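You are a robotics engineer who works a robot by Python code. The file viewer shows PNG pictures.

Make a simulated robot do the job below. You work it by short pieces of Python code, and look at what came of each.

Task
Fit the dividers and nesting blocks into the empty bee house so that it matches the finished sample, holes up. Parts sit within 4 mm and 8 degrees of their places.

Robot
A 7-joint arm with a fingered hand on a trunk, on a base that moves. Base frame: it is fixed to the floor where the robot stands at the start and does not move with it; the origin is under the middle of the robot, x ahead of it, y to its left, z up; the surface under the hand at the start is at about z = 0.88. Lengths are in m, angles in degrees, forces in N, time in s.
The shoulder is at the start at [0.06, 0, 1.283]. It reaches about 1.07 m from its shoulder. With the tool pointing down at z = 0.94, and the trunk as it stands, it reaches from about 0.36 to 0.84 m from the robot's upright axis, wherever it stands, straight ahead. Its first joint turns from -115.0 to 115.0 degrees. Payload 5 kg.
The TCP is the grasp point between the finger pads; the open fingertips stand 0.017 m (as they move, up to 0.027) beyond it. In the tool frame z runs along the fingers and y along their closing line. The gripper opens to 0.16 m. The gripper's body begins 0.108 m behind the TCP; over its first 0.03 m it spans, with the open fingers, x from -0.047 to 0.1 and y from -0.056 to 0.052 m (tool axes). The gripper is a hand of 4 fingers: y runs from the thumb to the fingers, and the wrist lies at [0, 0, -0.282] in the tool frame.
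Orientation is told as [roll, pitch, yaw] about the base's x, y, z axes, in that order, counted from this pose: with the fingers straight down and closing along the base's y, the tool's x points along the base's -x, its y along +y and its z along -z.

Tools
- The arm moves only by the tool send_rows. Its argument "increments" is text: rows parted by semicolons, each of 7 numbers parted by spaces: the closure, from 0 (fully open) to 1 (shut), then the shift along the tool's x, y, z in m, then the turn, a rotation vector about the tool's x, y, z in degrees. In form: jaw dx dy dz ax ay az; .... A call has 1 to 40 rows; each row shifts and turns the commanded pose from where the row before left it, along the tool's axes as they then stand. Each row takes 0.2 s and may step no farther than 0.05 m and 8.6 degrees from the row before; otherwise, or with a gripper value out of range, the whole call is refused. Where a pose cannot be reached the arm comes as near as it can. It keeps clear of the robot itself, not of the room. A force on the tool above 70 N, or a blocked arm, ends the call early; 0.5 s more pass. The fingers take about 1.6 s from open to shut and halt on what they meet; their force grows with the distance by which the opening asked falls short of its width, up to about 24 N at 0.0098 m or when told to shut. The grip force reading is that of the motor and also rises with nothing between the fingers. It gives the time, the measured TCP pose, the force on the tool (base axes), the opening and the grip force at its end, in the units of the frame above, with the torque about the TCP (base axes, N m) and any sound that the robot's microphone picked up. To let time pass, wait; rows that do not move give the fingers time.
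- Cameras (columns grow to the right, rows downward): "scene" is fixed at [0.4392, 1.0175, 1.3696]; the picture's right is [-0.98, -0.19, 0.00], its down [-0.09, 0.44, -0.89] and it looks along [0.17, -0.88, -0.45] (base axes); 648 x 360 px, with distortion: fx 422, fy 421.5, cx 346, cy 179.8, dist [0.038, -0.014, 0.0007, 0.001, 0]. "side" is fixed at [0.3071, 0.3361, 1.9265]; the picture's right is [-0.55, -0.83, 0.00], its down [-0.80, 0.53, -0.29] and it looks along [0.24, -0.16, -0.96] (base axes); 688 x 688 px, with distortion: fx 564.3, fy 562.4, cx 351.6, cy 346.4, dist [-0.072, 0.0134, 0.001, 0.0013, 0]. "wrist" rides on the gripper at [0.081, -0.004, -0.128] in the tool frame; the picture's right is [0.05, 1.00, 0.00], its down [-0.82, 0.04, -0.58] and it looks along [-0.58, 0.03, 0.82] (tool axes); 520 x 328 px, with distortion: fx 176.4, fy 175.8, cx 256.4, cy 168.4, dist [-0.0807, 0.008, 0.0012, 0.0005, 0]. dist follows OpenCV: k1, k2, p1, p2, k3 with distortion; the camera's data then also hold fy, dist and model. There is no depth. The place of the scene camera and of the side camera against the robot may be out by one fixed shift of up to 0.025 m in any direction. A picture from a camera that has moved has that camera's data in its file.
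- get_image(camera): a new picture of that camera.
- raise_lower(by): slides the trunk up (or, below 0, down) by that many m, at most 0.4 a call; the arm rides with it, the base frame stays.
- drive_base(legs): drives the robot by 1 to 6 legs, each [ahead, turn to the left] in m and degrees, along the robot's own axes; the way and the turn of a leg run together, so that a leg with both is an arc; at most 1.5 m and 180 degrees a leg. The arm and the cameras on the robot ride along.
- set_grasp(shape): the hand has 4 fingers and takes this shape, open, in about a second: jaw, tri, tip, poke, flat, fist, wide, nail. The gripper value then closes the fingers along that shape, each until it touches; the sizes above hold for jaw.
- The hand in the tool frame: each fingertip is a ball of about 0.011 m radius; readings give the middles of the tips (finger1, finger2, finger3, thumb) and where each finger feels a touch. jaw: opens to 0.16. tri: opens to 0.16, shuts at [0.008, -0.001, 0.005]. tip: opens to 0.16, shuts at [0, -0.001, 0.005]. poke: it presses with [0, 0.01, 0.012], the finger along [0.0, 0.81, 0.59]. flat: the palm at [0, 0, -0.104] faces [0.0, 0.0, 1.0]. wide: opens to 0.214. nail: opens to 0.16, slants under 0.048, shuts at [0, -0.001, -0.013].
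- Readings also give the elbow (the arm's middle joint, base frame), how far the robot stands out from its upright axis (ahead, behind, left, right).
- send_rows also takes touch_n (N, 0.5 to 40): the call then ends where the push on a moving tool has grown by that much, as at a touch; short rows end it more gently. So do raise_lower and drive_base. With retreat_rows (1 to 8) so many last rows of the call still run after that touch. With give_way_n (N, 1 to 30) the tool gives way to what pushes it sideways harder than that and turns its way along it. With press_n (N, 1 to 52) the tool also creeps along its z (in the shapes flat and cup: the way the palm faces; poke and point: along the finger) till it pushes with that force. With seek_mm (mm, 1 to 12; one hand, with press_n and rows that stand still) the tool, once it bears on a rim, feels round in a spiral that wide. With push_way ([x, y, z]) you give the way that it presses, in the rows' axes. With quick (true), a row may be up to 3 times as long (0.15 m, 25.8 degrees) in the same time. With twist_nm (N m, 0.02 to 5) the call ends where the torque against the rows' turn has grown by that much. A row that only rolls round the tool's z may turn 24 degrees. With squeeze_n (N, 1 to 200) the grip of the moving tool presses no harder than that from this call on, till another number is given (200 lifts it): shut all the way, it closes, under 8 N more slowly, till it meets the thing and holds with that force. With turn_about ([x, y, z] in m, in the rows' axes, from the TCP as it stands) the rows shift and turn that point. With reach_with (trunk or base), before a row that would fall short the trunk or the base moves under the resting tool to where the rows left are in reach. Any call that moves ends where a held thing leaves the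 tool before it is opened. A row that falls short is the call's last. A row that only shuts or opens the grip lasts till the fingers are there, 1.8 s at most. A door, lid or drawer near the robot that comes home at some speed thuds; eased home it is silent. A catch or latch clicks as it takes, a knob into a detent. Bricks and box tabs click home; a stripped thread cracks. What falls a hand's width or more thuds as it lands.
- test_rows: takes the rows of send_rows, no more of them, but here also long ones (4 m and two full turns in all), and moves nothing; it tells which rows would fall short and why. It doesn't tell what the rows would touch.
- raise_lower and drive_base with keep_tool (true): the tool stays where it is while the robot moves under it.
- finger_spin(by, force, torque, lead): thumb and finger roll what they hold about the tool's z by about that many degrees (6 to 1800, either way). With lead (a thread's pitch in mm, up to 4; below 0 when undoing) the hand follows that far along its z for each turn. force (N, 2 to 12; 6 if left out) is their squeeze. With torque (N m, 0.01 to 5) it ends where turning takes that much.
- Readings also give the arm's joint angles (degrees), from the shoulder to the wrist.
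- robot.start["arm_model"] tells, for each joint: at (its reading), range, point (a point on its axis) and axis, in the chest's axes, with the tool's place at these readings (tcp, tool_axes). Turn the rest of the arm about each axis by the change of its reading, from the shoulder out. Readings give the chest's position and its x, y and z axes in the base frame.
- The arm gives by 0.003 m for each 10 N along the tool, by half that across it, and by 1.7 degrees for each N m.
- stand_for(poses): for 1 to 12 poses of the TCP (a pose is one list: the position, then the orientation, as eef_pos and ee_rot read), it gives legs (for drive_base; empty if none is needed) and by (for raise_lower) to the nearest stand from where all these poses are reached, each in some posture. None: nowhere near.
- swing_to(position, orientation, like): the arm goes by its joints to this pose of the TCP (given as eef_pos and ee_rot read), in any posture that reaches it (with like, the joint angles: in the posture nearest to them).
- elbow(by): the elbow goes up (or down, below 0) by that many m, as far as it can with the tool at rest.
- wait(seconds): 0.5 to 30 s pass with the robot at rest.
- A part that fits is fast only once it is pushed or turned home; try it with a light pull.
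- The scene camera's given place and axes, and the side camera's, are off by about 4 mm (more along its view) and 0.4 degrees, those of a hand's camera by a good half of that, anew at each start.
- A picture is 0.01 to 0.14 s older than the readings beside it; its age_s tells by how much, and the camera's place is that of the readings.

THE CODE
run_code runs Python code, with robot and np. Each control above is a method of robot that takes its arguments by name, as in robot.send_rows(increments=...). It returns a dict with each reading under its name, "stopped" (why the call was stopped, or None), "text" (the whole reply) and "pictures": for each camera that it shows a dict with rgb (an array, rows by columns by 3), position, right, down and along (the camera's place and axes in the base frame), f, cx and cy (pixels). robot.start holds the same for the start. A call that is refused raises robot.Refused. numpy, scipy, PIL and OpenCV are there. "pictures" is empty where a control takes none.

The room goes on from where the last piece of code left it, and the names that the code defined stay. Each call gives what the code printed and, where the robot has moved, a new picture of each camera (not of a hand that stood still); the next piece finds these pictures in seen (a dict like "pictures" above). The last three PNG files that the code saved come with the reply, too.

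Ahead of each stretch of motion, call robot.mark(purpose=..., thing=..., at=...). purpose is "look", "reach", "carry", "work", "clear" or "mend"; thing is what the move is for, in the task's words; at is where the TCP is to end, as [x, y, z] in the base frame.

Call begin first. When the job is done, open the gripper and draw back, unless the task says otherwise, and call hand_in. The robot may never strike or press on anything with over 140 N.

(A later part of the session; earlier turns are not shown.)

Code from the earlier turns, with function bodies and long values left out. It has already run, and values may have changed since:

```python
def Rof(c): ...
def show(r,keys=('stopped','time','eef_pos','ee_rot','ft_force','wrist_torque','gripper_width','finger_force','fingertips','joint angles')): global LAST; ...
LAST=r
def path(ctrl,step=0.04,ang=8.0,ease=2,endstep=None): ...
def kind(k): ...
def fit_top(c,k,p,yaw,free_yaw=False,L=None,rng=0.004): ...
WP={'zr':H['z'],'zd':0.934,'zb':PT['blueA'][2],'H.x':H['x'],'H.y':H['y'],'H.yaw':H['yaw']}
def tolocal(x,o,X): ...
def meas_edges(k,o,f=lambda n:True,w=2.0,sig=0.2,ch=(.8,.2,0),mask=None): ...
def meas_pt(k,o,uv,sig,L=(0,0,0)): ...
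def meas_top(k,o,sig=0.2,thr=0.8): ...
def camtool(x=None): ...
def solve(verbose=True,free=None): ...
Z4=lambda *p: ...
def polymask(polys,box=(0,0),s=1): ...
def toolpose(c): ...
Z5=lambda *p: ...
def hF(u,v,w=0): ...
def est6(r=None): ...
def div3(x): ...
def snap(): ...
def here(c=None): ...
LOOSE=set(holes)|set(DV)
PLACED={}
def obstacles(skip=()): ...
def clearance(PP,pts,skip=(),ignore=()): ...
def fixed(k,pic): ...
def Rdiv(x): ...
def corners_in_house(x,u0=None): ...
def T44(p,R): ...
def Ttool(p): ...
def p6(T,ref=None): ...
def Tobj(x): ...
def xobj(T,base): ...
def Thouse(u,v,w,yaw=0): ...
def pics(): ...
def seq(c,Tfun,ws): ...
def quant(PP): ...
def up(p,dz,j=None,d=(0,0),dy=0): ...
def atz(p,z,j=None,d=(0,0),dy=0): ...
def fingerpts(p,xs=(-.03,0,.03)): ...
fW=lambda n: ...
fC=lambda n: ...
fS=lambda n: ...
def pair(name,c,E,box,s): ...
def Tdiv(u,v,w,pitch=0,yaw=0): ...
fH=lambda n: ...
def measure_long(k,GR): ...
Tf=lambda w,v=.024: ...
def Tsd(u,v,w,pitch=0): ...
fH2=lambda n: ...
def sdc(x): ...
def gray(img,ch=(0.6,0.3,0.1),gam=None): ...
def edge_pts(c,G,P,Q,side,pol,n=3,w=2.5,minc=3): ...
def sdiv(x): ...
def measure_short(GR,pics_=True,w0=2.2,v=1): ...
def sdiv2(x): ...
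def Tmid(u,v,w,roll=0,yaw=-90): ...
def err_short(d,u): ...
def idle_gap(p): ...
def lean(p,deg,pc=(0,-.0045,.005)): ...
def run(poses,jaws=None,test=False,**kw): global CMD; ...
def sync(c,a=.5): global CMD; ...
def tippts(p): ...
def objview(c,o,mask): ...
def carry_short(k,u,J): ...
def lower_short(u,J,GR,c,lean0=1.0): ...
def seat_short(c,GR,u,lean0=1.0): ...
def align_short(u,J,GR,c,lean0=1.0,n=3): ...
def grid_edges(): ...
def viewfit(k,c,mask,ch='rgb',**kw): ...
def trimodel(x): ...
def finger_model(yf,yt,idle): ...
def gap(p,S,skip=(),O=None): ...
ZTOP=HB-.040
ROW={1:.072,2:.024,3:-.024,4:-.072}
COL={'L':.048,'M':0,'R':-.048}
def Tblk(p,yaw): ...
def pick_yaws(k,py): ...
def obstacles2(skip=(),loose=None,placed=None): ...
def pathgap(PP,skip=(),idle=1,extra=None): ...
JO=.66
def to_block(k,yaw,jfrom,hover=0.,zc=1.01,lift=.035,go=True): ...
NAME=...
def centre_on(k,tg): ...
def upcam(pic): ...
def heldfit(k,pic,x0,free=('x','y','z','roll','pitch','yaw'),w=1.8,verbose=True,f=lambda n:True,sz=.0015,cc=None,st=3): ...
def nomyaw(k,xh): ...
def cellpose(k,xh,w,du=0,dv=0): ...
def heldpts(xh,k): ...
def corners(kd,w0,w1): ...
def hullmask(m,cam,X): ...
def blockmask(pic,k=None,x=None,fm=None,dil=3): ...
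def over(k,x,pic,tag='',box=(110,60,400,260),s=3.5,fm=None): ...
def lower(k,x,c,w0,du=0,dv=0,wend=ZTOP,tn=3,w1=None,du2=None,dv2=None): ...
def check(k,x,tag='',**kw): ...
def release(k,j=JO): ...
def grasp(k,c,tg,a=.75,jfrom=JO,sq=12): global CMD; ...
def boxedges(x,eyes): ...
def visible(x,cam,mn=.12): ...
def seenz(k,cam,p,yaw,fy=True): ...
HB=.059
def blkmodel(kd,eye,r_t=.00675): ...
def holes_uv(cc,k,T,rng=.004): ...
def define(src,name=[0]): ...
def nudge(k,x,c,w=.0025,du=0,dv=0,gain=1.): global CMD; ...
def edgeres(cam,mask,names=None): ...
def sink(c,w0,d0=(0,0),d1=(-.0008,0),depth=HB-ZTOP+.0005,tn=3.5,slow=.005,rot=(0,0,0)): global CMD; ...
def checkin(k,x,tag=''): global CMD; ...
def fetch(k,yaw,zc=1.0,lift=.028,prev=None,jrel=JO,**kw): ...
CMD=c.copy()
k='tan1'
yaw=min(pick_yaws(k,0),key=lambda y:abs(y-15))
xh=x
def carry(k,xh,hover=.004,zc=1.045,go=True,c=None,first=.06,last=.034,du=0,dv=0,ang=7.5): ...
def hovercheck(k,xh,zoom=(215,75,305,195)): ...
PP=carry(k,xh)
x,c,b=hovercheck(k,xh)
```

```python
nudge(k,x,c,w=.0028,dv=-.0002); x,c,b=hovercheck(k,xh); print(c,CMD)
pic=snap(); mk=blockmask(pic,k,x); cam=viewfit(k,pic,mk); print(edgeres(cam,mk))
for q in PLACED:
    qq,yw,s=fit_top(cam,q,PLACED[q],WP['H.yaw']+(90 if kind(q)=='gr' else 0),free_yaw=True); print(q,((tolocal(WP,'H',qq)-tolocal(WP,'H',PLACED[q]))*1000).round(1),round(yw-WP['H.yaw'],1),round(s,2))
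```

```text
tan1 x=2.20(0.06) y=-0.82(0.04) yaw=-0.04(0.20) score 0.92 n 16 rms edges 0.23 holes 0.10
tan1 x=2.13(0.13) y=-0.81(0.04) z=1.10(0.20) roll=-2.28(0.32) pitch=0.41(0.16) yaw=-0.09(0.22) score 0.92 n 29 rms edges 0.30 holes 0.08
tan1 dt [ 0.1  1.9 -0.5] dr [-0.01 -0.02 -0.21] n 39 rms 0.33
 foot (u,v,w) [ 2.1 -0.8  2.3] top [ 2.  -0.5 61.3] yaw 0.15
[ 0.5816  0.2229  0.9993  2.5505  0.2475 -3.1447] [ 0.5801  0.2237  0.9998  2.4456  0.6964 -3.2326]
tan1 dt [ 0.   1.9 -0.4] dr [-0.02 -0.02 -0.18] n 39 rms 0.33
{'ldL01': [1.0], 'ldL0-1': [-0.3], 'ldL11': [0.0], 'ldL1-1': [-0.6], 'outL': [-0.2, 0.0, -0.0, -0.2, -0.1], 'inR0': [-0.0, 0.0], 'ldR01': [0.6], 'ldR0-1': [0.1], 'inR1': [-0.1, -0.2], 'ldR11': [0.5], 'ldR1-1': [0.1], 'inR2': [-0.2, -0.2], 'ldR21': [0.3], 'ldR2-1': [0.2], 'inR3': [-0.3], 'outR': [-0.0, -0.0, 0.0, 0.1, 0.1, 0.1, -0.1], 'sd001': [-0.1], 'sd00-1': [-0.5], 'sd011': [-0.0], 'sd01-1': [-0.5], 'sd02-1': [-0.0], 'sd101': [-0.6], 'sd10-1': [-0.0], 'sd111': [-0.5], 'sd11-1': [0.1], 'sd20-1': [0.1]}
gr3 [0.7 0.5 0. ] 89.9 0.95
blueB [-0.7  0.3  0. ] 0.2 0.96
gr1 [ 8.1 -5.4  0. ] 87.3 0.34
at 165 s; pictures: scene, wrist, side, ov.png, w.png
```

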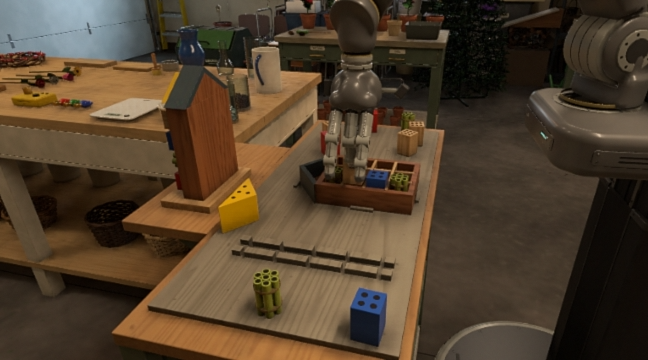

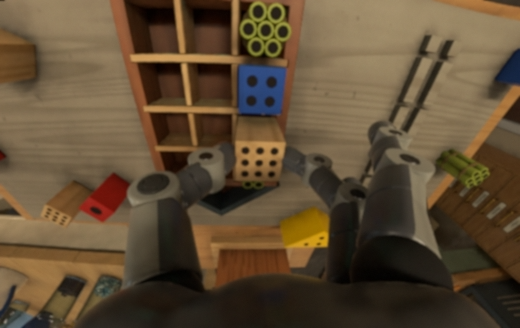

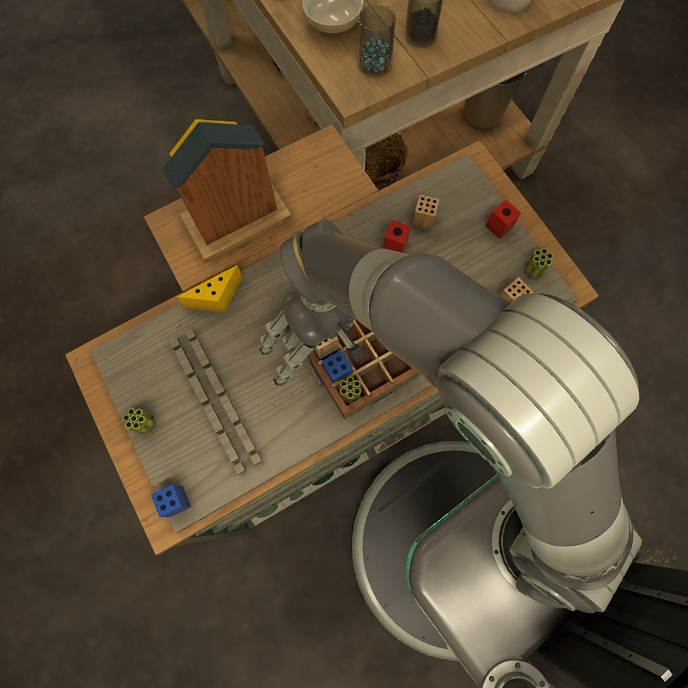

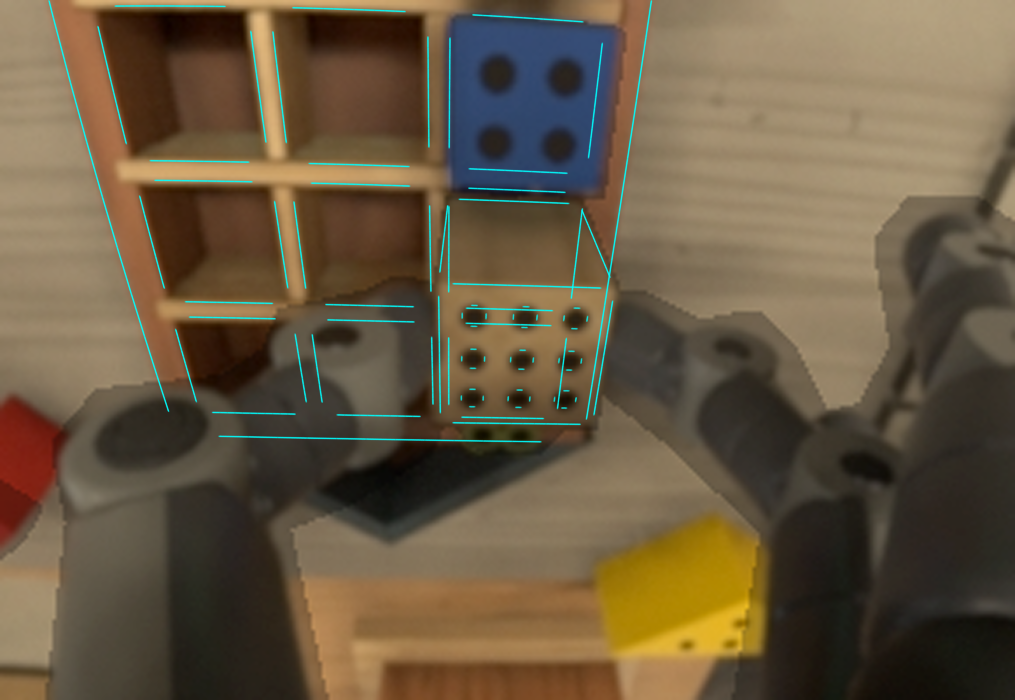

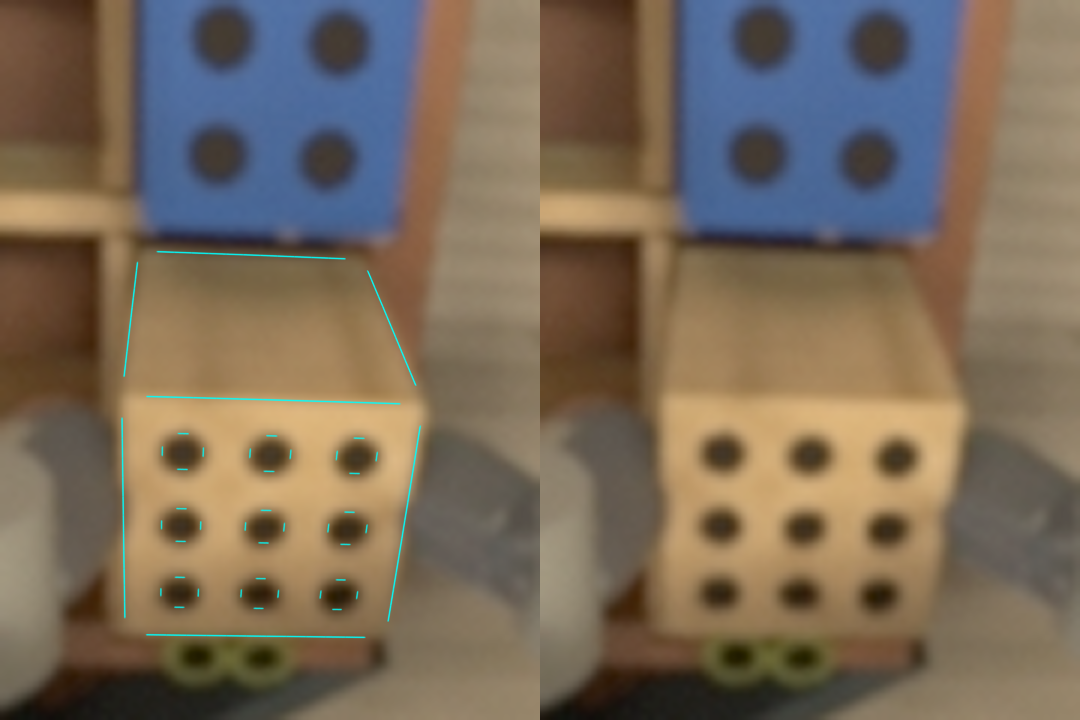

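```python
nudge(k,x,c,w=.0014,dv=-.0002,du=.0002,gain=.85); x,c,b=hovercheck(k,xh); print(c,CMD)
```

```text
tan1 x=2.16(0.05) y=-0.82(0.04) yaw=-0.07(0.20) score 0.92 n 16 rms edges 0.21 holes 0.11
tan1 x=2.13(0.13) y=-0.81(0.04) z=1.09(0.20) roll=-2.27(0.36) pitch=0.95(0.16) yaw=-0.10(0.22) score 0.92 n 29 rms edges 0.32 holes 0.08
tan1 dt [-1.3  1.1 -0.1] dr [-0.02  0.   -0.23] n 38 rms 0.32
 foot (u,v,w) [ 0.  -0.   0.3] top [-0.1  0.3 59.3] yaw 0.15
[ 0.5796  0.2239  0.9973  2.4638  0.219  -3.1174] [ 0.5801  0.2235  0.9984  2.5505  0.2475 -3.2971]
at 166 s; pictures: scene, wrist, side, ov.png, w.png
```

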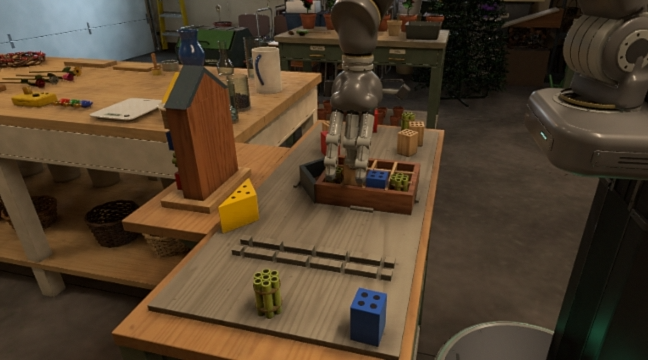

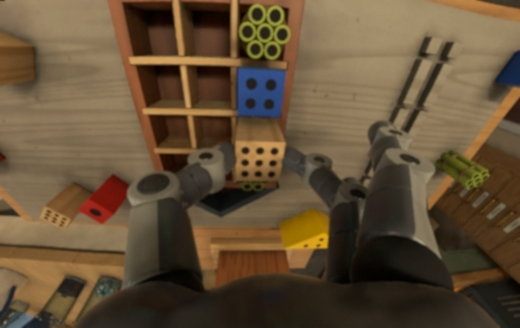

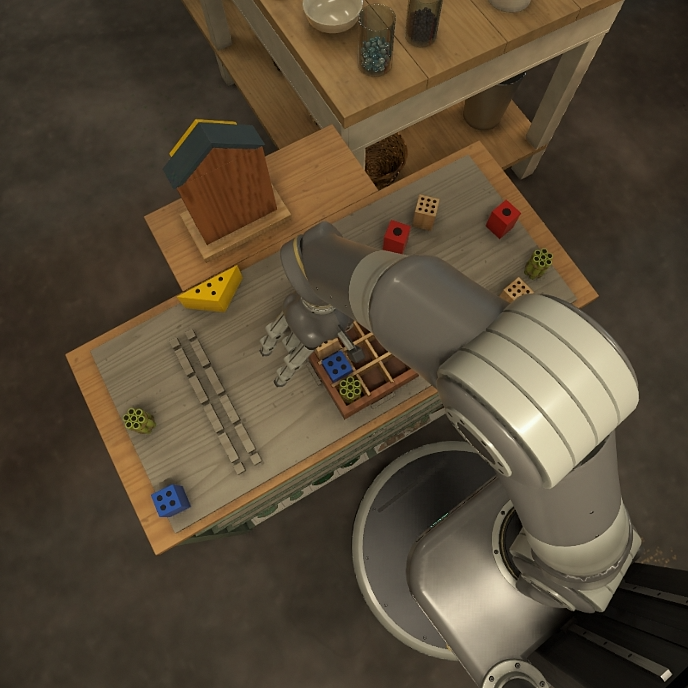

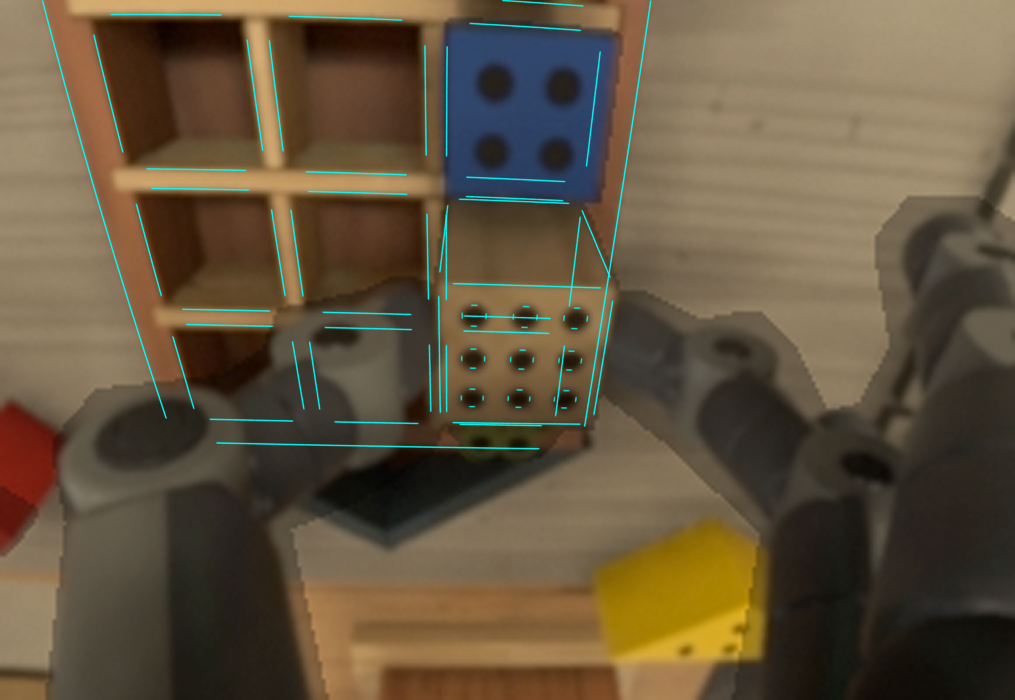

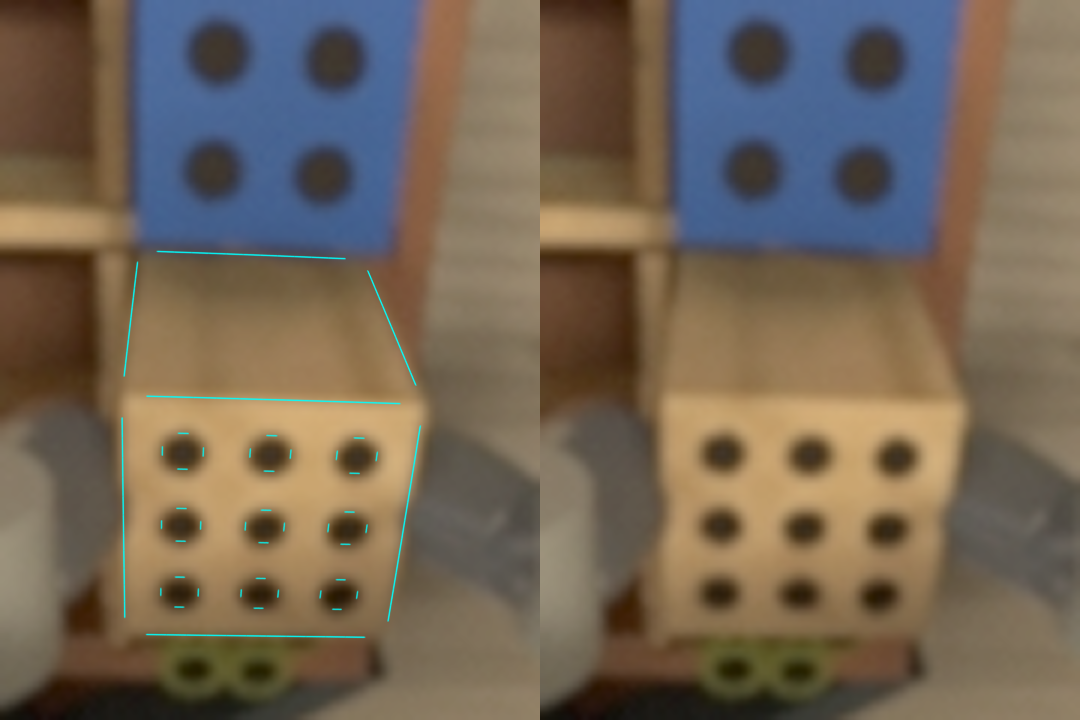

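```python
r=sink(c,b[2],d0=(0,0),d1=(0,0),depth=HB-ZTOP+.0005)
y,c,b=checkin(k,x)
```

```text
10 rows
stopped=None | eef_pos=[0.5806, 0.221, 0.9613] | ee_rot=[2.6, 0.3, -2.9] | ft_force=[1.7, 0.6, -0.4] | wrist_torque=[0.04, -0.02, 0.0] | gripper_width=0.0348
tan1 x=1.85(0.20) y=-0.79(0.04) z=1.69(0.31) yaw=-0.28(0.19) score 0.92 n 16 rms edges 0.28 holes 0.09
tan1 dt [-1.7  0.5 -0.7] dr [-0.    0.03 -0.24] n 28 rms 0.31
 foot (u,v,w) [ -1.6  -1.4 -35.1] top [-1.7 -1.3 23.9] yaw -0.04
at 168 s; pictures: scene, wrist, side, ov.png
```

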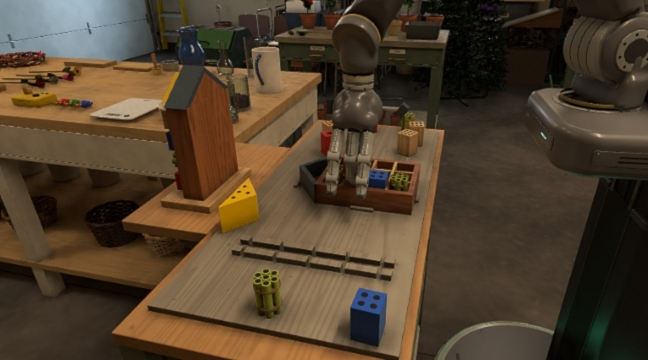

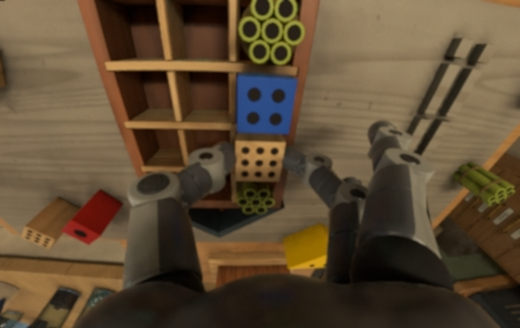

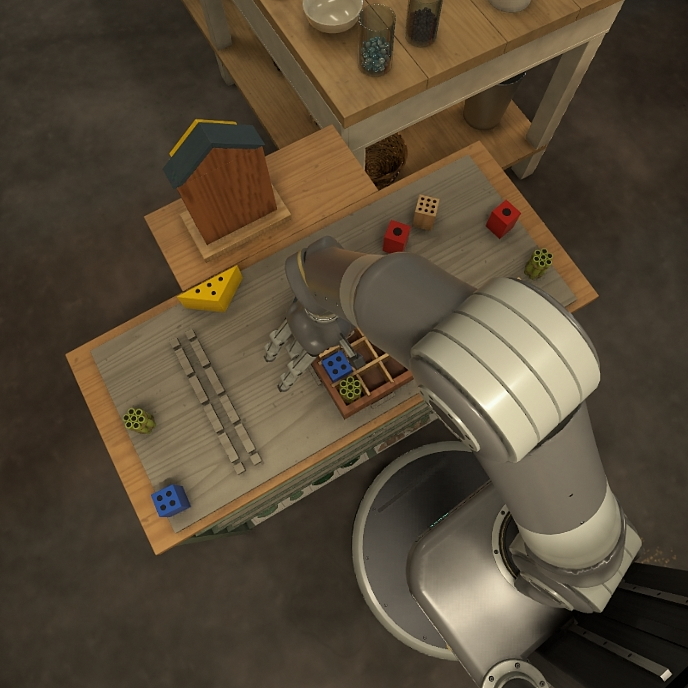

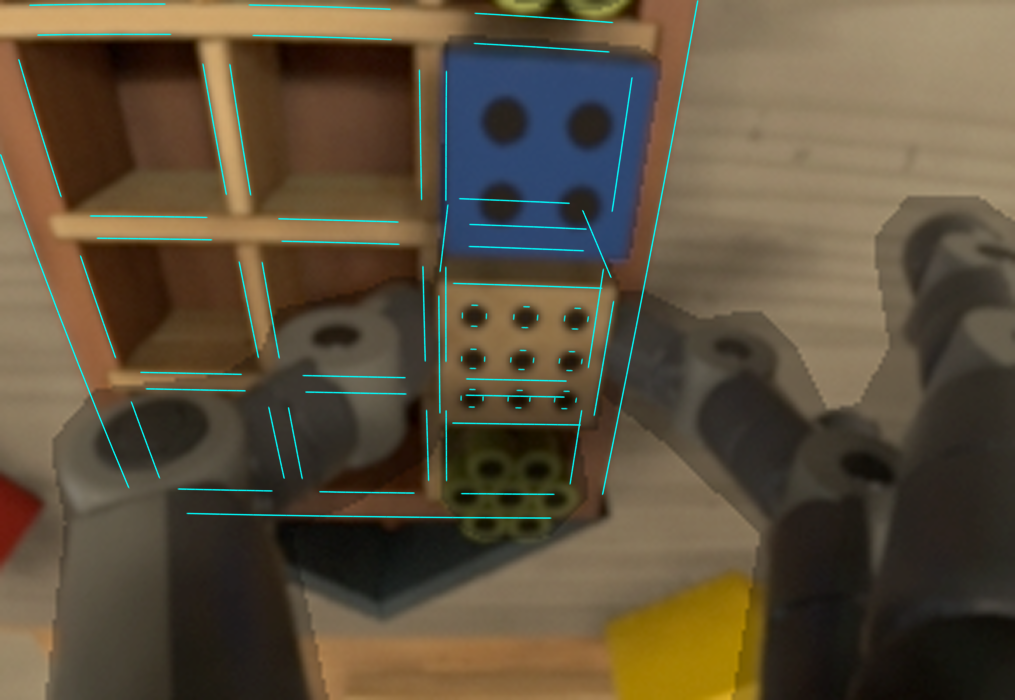

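```python
CMD=c.copy(); PLACED['tan1']=hF(ROW[2],COL['L'],ZTOP)
k='blueA'; yaw=min(pick_yaws(k,-180),key=lambda y:abs(y+97)); tg=to_block(k,yaw,JO,hover=0,zc=1.0,lift=.028,go=False); print(tg)
x,tg=fetch(k,-97,prev='tan1')
```

```text
blueA rows 16 gap (np.float64(14.4), 'gr2', 14.0) to the block itself (np.float64(19.3), 'tan1', 0.0)
[  0.4979   0.5928   0.9532   3.       0.     -97.3   ]
blueA rows 15 gap (np.float64(19.8), 'tan1', 0.0) to the block itself (np.float64(19.8), 'tan1', 0.0)
stopped=None | eef_pos=[0.5801, 0.2212, 0.9611] | gripper_width=0.0533 | ft_force=[0.2, -0.7, 0.1]
blueA rows 15 gap (np.float64(19.8), 'tan1', 0.0) to the block itself (np.float64(19.8), 'tan1', 0.0)
stopped=None | eef_pos=[0.5014, 0.5928, 0.9807] | ee_rot=[2.8, 0.0, -97.5] | gripper_width=0.0536 | joint angles=[-73.3, 42.0, -33.7, 97.3, 12.3, 55.4, 24.0]
top seen off by [1.1 1.3] 0.2 0.87
off (mm) [ 2.2 -0.2  0.2]
stopped=None | eef_pos=[0.4955, 0.5936, 0.956] | ee_rot=[2.8, 0.1, -97.4] | ft_force=[0.6, 0.3, -0.3] | gripper_width=0.0362 | finger_force=11.9 | touch=[None, [0.0001, 0.0198, 0.0059], None, [0.0, -0.0204, 0.0039]]
blueA x=0.23(0.15) y=-1.63(0.06) z=-0.13(0.28) roll=-0.53(0.21) pitch=-0.10(0.13) yaw=0.25(0.27) score 0.82 n 29 rms edges 0.20 holes 0.15
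   {'t0': [0.1, 0.2, 0.15, 0.05], 't1': [0.1, -0.05, 0.05, 0.15], 't2': [-0.05, -0.1, 0.01, 0.06], 'bot': [0.1, -0.0, 0.05, 0.05, -0.05], 'v1': [0.05, -0.0, -0.0, -0.15], 'v-1': [0.0, -0.05, -0.1, -0.05], 't3': [0.25, -0.5, -0.8, 0.2]}
at 176 s; pictures: scene, wrist, side, w.png
```

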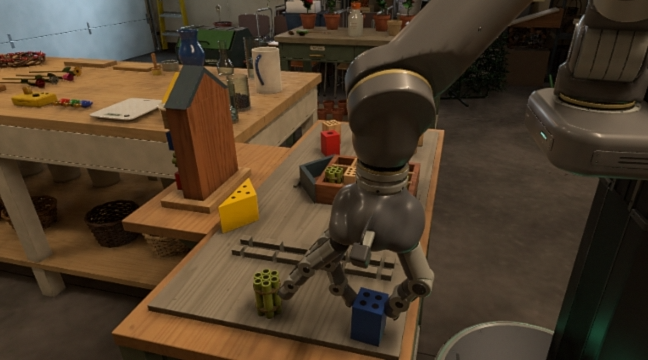

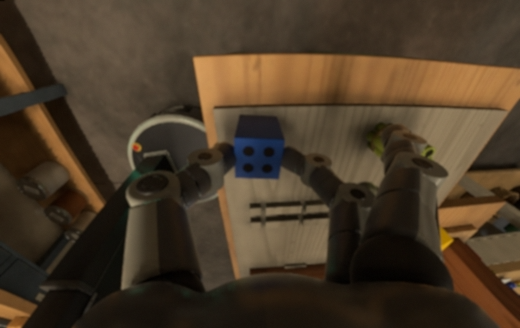

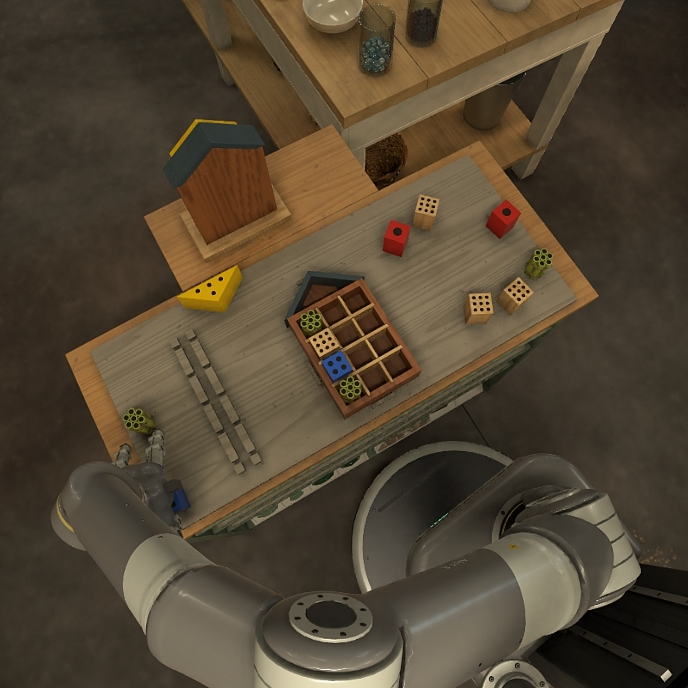

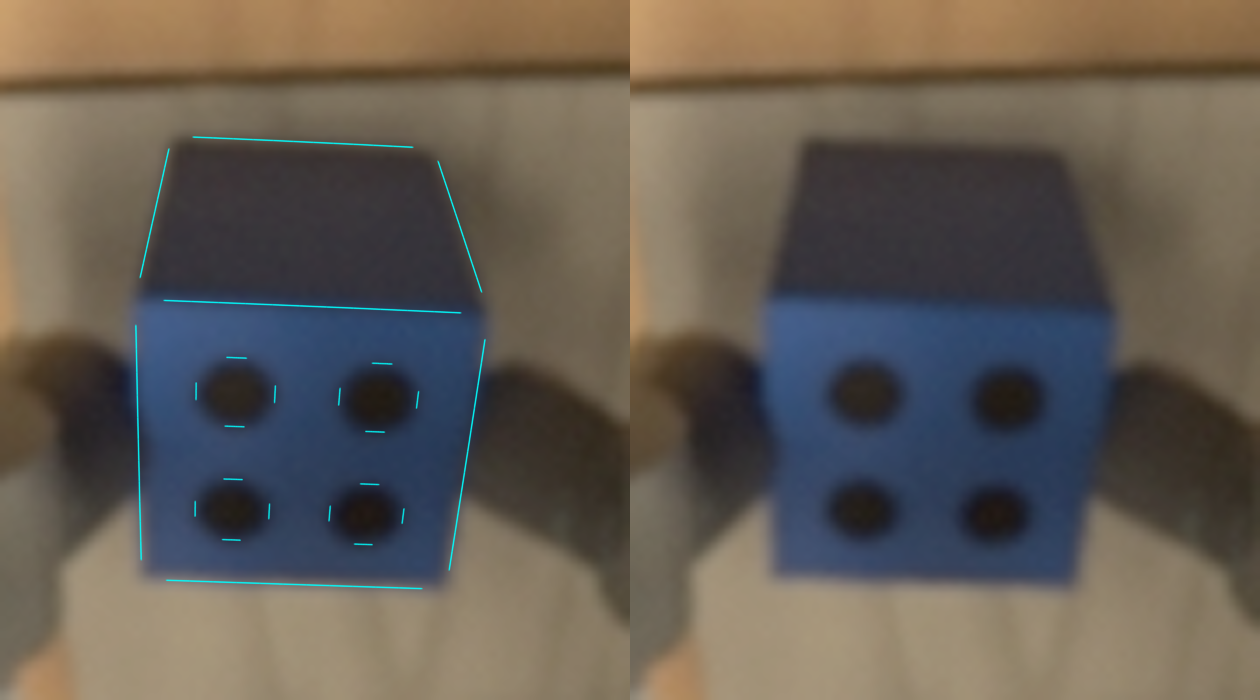

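```python
xh=dict(x,roll=-1.2)
PP=carry(k,xh,hover=.009,last=.029,go=False); print(run(PP,test=True)['text'][:300])
PP=carry(k,xh,hover=.009,last=.029)
def fullcheck(k,xh,zoom=(215,75,305,195)):
    pic=snap(); y,cc,m=heldfit(k,pic,xh,sz=.0007,verbose=2); c,b,T=over(k,y,pic); pair('w.png',cc,m(y),zoom,6); return y,c,b
x,c,b=fullcheck(k,xh); print(c,CMD)
```

```text
blueA rows 23 fingers (np.float64(33.3), 'gr2', 0.0) with block (np.float64(27.7), 'blueB', 11.7) target [   0.5763    0.1252    1.0072    1.1996    0.1028 -183.6022]
23 every row is in reach
fingertips at the last pose, as now bent (base frame): [[0.599, 0.015, 1.011], [0.574, 0.098, 1.001], [0.539, 0.019, 1.011], [0.578, 0.155, 1.002]]
every row is in reach
fingertips at the last pose, as now bent (base frame): [[0.599, 0.015, 1.011], [0.574, 0.098, 1.001], [0.539, 0.019, 1.011], [0.578, 0.155, 1.002]]
blueA rows 23 fingers (np.float64(33.3), 'gr2', 0.0) with block (np.float64(27.7), 'blueB', 11.7) target [   0.5763    0.1252    1.0072    1.1996    0.1028 -183.6022]
stopped=None | eef_pos=[0.5775, 0.1263, 1.0076] | ee_rot=[1.2, 0.0, 176.2] | gripper_width=0.0361 | finger_force=12.2 | joint angles=[-44.1, 34.4, -58.5, 120.7, 24.9, 54.8, 43.3]
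blueA x=0.11(0.19) y=-1.52(0.06) z=-0.15(0.30) roll=-0.53(0.25) pitch=0.25(0.16) yaw=0.16(0.30) score 0.98 n 29 rms edges 0.34 holes 0.12
   {'t0': [-0.21, 0.74, 0.4, 0.1], 't1': [0.28, -0.12, -0.11, 0.1], 't2': [-0.26, 0.44, -0.3, -0.15], 'bot': [-0.01, -0.01, 0.09, -0.0, -0.2], 'v1': [-0.21, -0.1, 0.15, 0.66], 'v-1': [0.09, 0.09, 0.13, 0.03], 't3': [0.24, -0.7, -1.0, 0.11]}
blueA dt [-1.5 -0.5  0.4] dr [-0.02  0.02 -0.05] n 35 rms 0.27
 foot (u,v,w) [-0.  -0.6  8.6] top [-0.4  0.  67.6] yaw -0.37
[   0.5758    0.1253    1.0068    1.1354    0.0942 -183.8781] [   0.5763    0.1252    1.0072    1.1996    0.1028 -183.6022]
at 181 s; pictures: scene, wrist, side, ov.png, w.png
```

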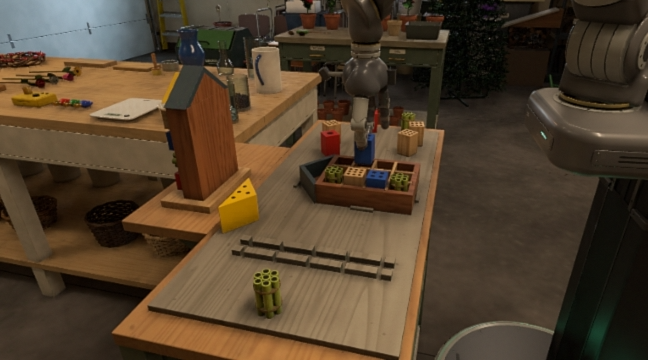

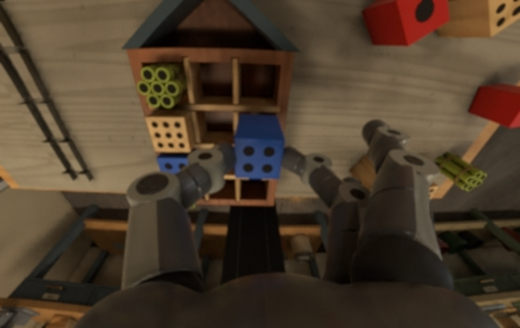

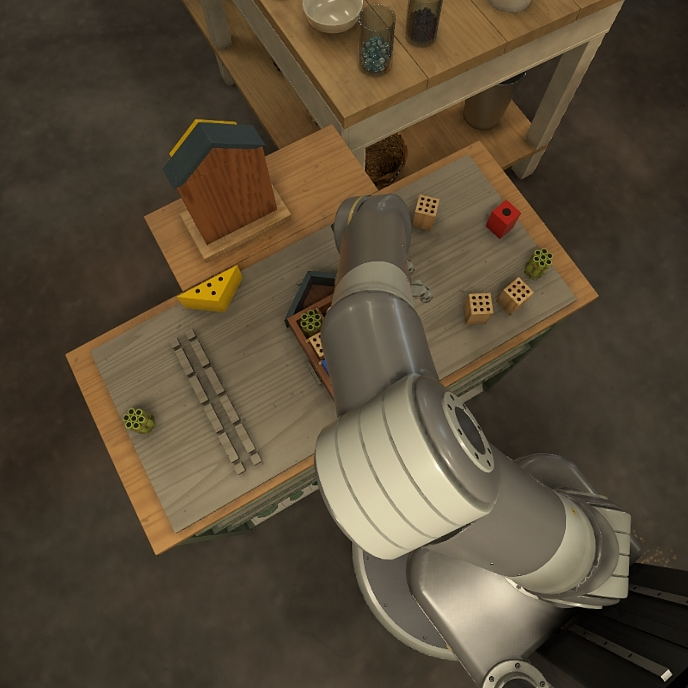

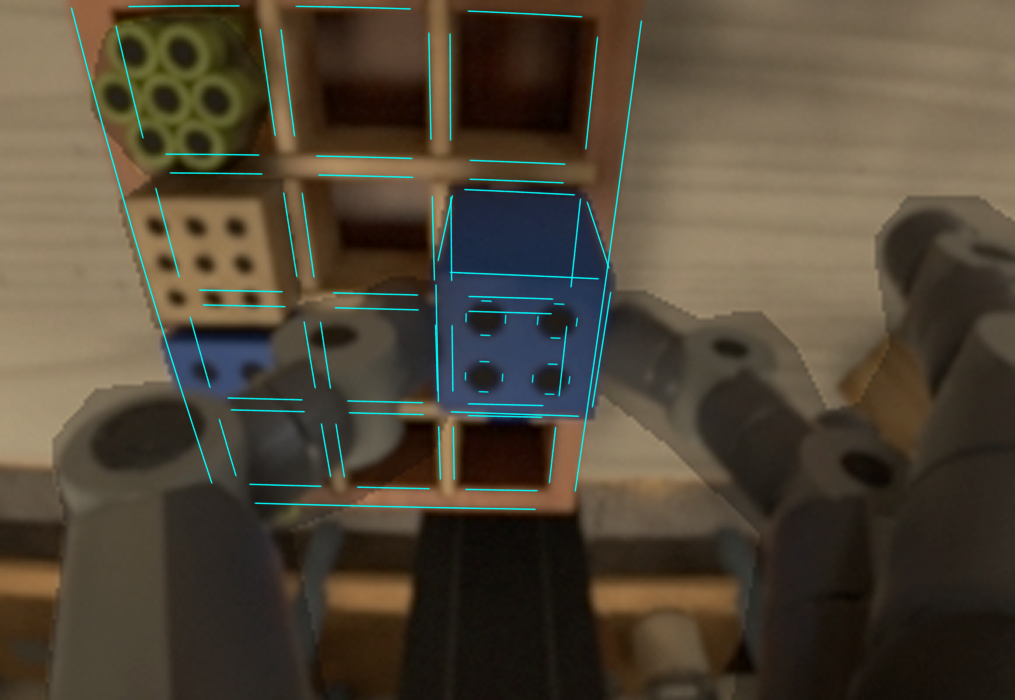

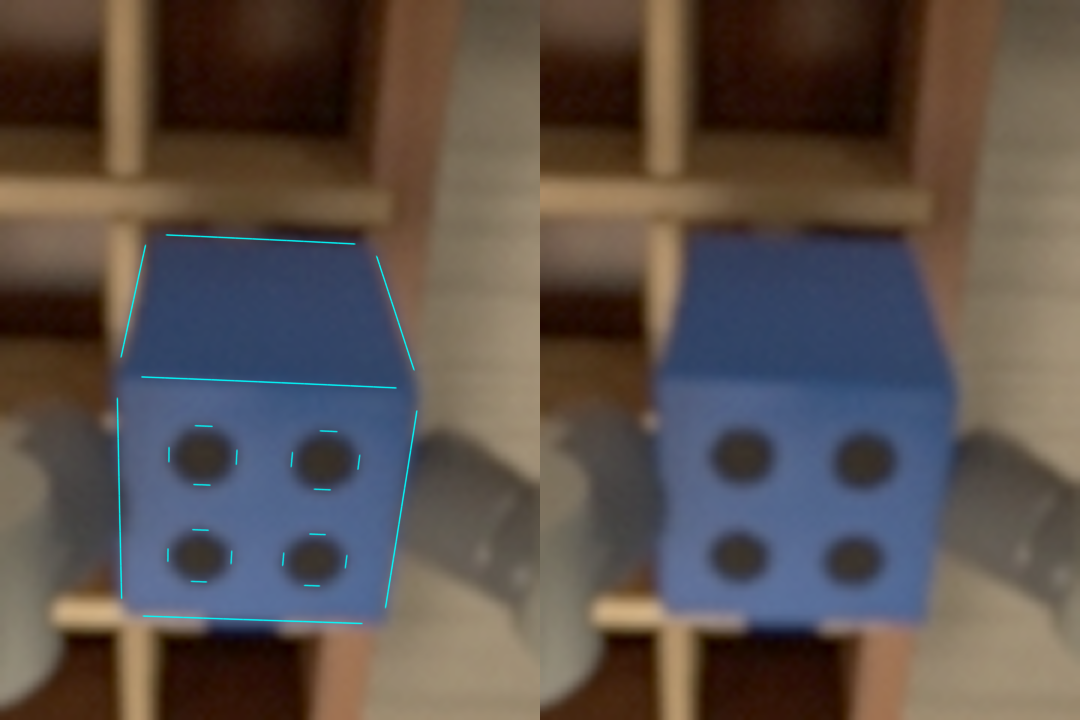

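```python
def enter(k,xh,c,du=0,dv=0,tol=.00055,depth=HB-ZTOP+.0005,w=.002,tn=3.5):
    x=xh
    for it in range(3):
        nudge(k,x,c,w=w if it==0 else min(max(b[2]-.0003,.0013),w),du=du,dv=dv,gain=1 if it==0 else .85)
        pic=snap(); x,cc,m=heldfit(k,pic,xh,free=('x','y','yaw'),f=lambda n:n[0]=='t',verbose=False); c,b,T=over(k,x,pic)
        if np.hypot(x['x']-xh['x'],x['y']-xh['y'])>.0006: print('moved in the hand',x); return x,c,b,False
        e=np.array([du,dv])-b[:2]
        if np.abs(e).max()<tol: break
    else: print('not centred'); return x,c,b,False
    r=sink(c,b[2],d0=e*.7,d1=e*.7,depth=depth,tn=tn); y,c,b=checkin(k,x); return y,c,b,True
xh=dict(x,pitch=.05,x=.0002,y=-.00157)
y,c,b,ok=enter(k,xh,c)
```

```text
blueA dt [-2.7 -1.1 -0.4] dr [-0.07  0.03 -0.06] n 37 rms 0.30
 foot (u,v,w) [-0.2  0.6  1.7] top [-0.4  1.3 60.7] yaw 0.19
blueA dt [-1.3 -1.   0.1] dr [-0.02 -0.   -0.07] n 36 rms 0.30
 foot (u,v,w) [-0.1  0.2  2.2] top [-0.1  0.4 61.2] yaw 0.34
11 rows
stopped=stopped in row 11: the force on the tool changed by as much as was asked; the commanded pose now lies on the row's line, as far along as the tool got | eef_pos=[0.5758, 0.1248, 0.9616] | ee_rot=[0.7, -0.1, 176.6] | ft_force=[0.5, -0.4, -0.2] | wrist_torque=[0.0, 0.04, 0.0] | gripper_width=0.0361
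blueA x=0.08(0.21) y=-1.51(0.06) z=0.13(0.38) yaw=0.34(0.28) score 0.98 n 16 rms edges 0.38 holes 0.15
blueA dt [-2.2 -2.2  1.1] dr [-0.01  0.   -0.03] n 36 rms 0.25
 foot (u,v,w) [ -0.5  -0.4 -36.6] top [-0.5 -0.3 22.4] yaw 0.33
at 185 s; pictures: scene, wrist, side, ov.png
```

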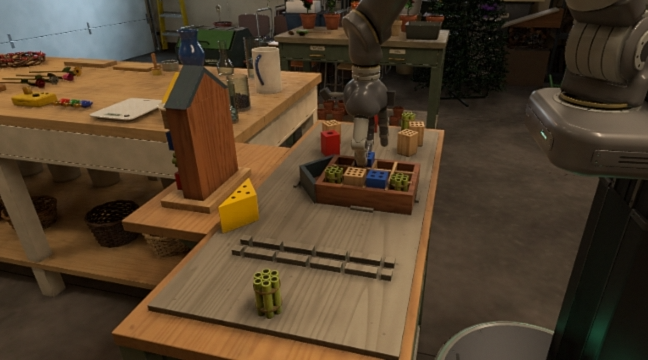

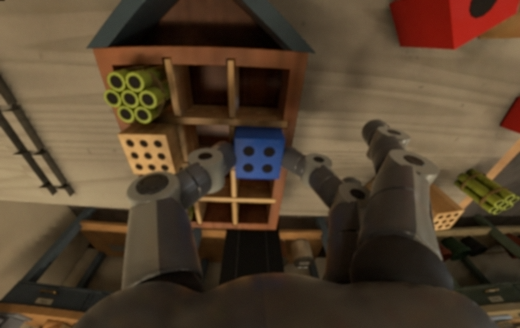

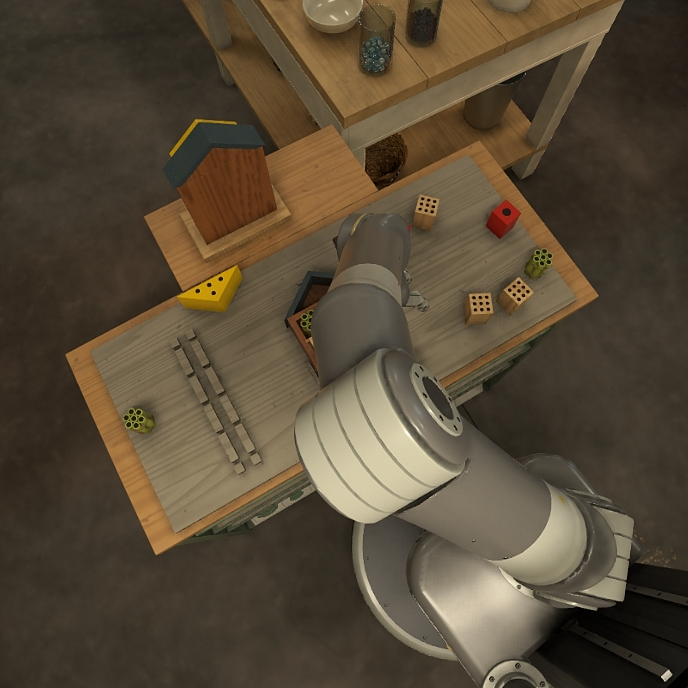

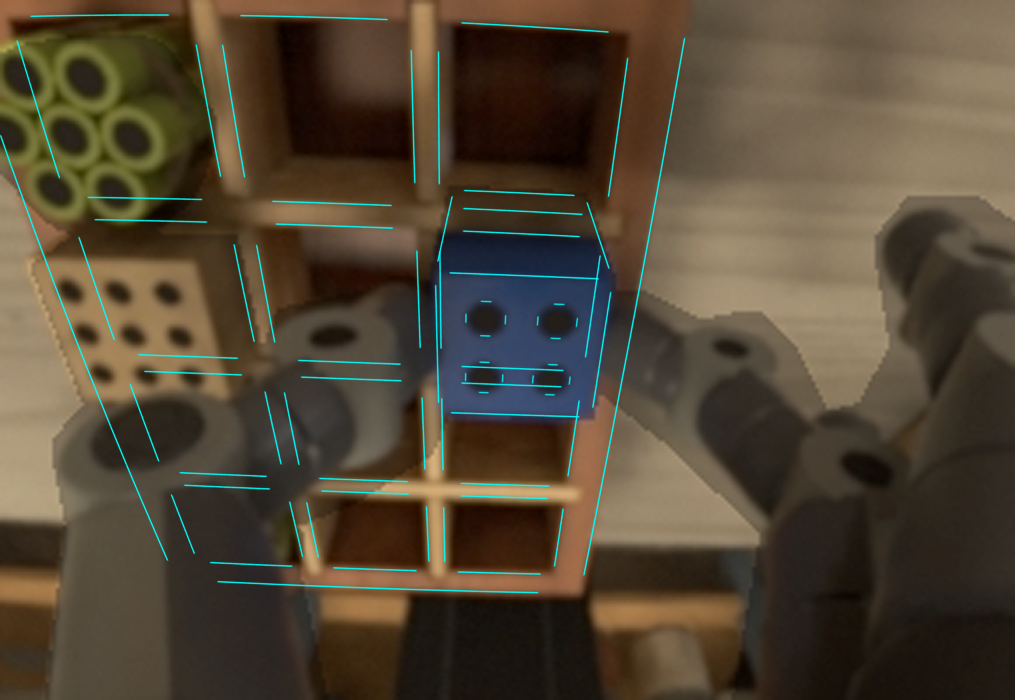

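```python
CMD=c.copy(); PLACED['blueA']=hF(ROW[2],COL['R'],ZTOP); print(LAST['elbow'])
k='gr2'; yaw=min(pick_yaws(k,-90),key=lambda y:abs(y+129)); tg=to_block(k,yaw,JO,hover=0,zc=1.0,lift=.028,go=False); print(tg)
x,tg=fetch(k,-129,prev='blueA'); print(LAST['elbow'],LAST['joint angles'])
```

```text
[0.3472, 0.2984, 1.5111]
gr2 rows 16 gap (np.float64(18.9), 'blueA', 0.0) to the block itself (np.float64(18.9), 'blueA', 0.0)
[   0.6523    0.5734    0.9532    3.        0.     -128.8   ]
gr2 rows 15 gap (np.float64(19.4), 'blueA', 0.0) to the block itself (np.float64(19.4), 'blueA', 0.0)
stopped=None | eef_pos=[0.5761, 0.1267, 0.9614] | gripper_width=0.0543 | ft_force=[-0.2, -0.1, -0.2]
gr2 rows 15 gap (np.float64(19.4), 'blueA', 0.0) to the block itself (np.float64(19.4), 'blueA', 0.0)
stopped=None | eef_pos=[0.6545, 0.5751, 0.9806] | ee_rot=[2.9, -0.1, -129.0] | gripper_width=0.0544 | joint angles=[-59.0, 56.2, -37.6, 72.5, 12.0, 72.0, 41.0]
top seen off by [1.6 1.5] 0.0 0.88
off (mm) [0.4 0.9 0.4]
stopped=None | eef_pos=[0.6532, 0.5732, 0.9558] | ee_rot=[2.9, 0.0, -129.1] | ft_force=[-0.4, 0.5, -0.7] | gripper_width=0.0356 | finger_force=11.2 | touch=[None, [0.0001, 0.0189, 0.0068], None, [-0.001, -0.0205, 0.0035]]
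gr2 x=-0.68(0.35) y=-1.18(0.06) z=0.18(0.55) roll=-2.30(0.35) pitch=0.33(0.24) yaw=0.78(0.28) score 0.81 n 7 rms edges 0.31 holes 0.09
   {'b4_0': [0.07], 'b4_1': [0.21], 'b5_0': [-0.35], 'b5_1': [0.54], 'b5_2': [-0.32], 'b3_1': [0.06], 'b3_2': [-0.33]}
[0.3156, 0.4377, 1.4028] [-58.6, 57.7, -36.7, 73.4, 13.8, 68.9, 41.5]
at 192 s; pictures: scene, wrist, side, w.png
```

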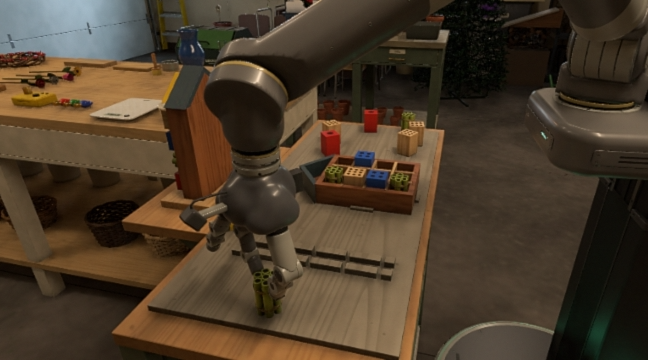

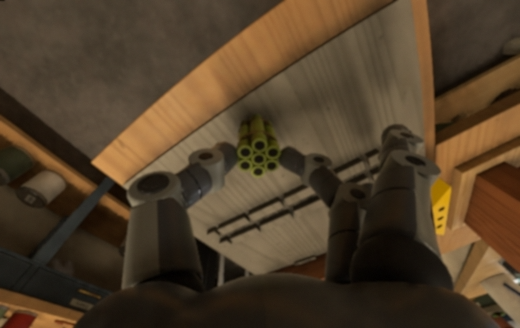

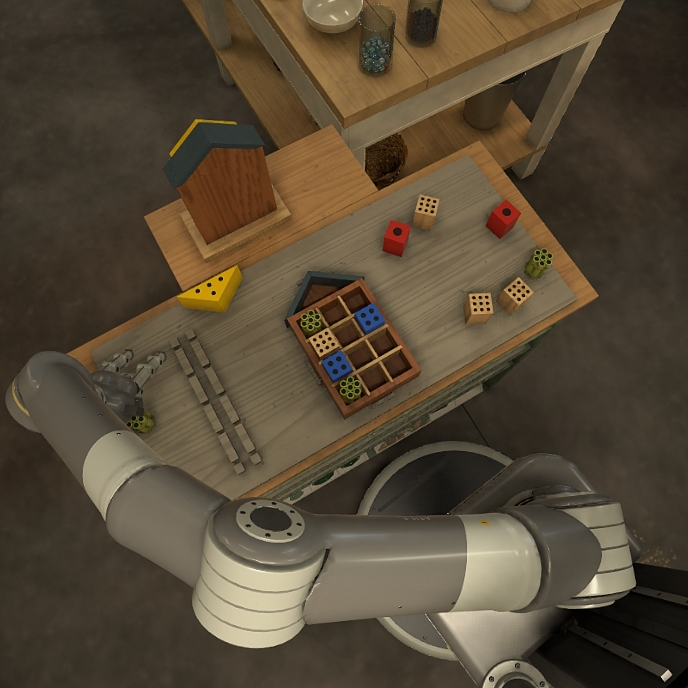

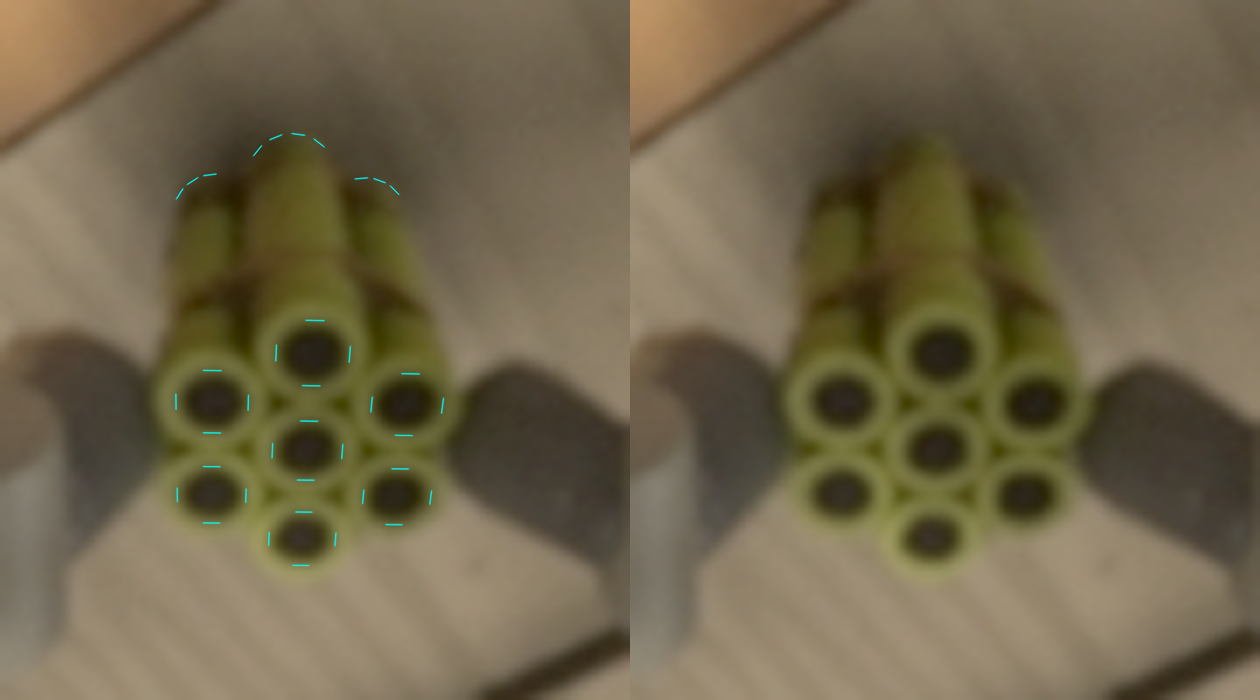

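```python
xh=dict(x,roll=-2.5,pitch=.1)
PP=carry(k,xh,hover=.009,last=.029,go=False); print(run(PP,test=True)['text'][:60])
PP=carry(k,xh,hover=.009,last=.029)
x,c,b=fullcheck(k,xh); print(c,CMD)
```

```text
gr2 rows 21 fingers (np.float64(37.3), 'blueB', 19.0) with block (np.float64(18.0), 'blueA', 14.0) target [  0.5801   0.1739   1.0069   2.5011  -0.0657 -94.1384]
21 every row is in reach
fingertips at the last pose, as now bent (base frame): [[0.692, 0.194, 1.014], [0.608, 0.17, 1.003], [0.688, 0.134, 1.015], [0.551, 0.175, 1.003]]
every row is in reach
fingertips at the last pose, as now be
gr2 rows 21 fingers (np.float64(37.3), 'blueB', 19.0) with block (np.float64(18.0), 'blueA', 14.0) target [  0.5801   0.1739   1.0069   2.5011  -0.0657 -94.1384]
stopped=None | eef_pos=[0.5803, 0.172, 1.0096] | ee_rot=[2.3, -0.1, -94.2] | gripper_width=0.0351 | finger_force=12.4 | joint angles=[-32.1, 23.8, -35.9, 122.1, 10.6, 44.0, -23.1]
Traceback (most recent call last):
  File "code100", line 4, in <module>
    x,c,b=fullcheck(k,xh); print(c,CMD)
          ~~~~~~~~~^^^^^^
  File "code97", line 5, in fullcheck
    pic=snap(); y,cc,m=heldfit(k,pic,xh,sz=.0007,verbose=2); c,b,T=over(k,y,pic); pair('w.png',cc,m(y),zoom,6); return y,c,b
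                       ~~~~~~~^^^^^^^^^^^^^^^^^^^^^^^^^^^^^
KeyError: 'b3_0'
at 197 s; pictures: scene, wrist, side
```

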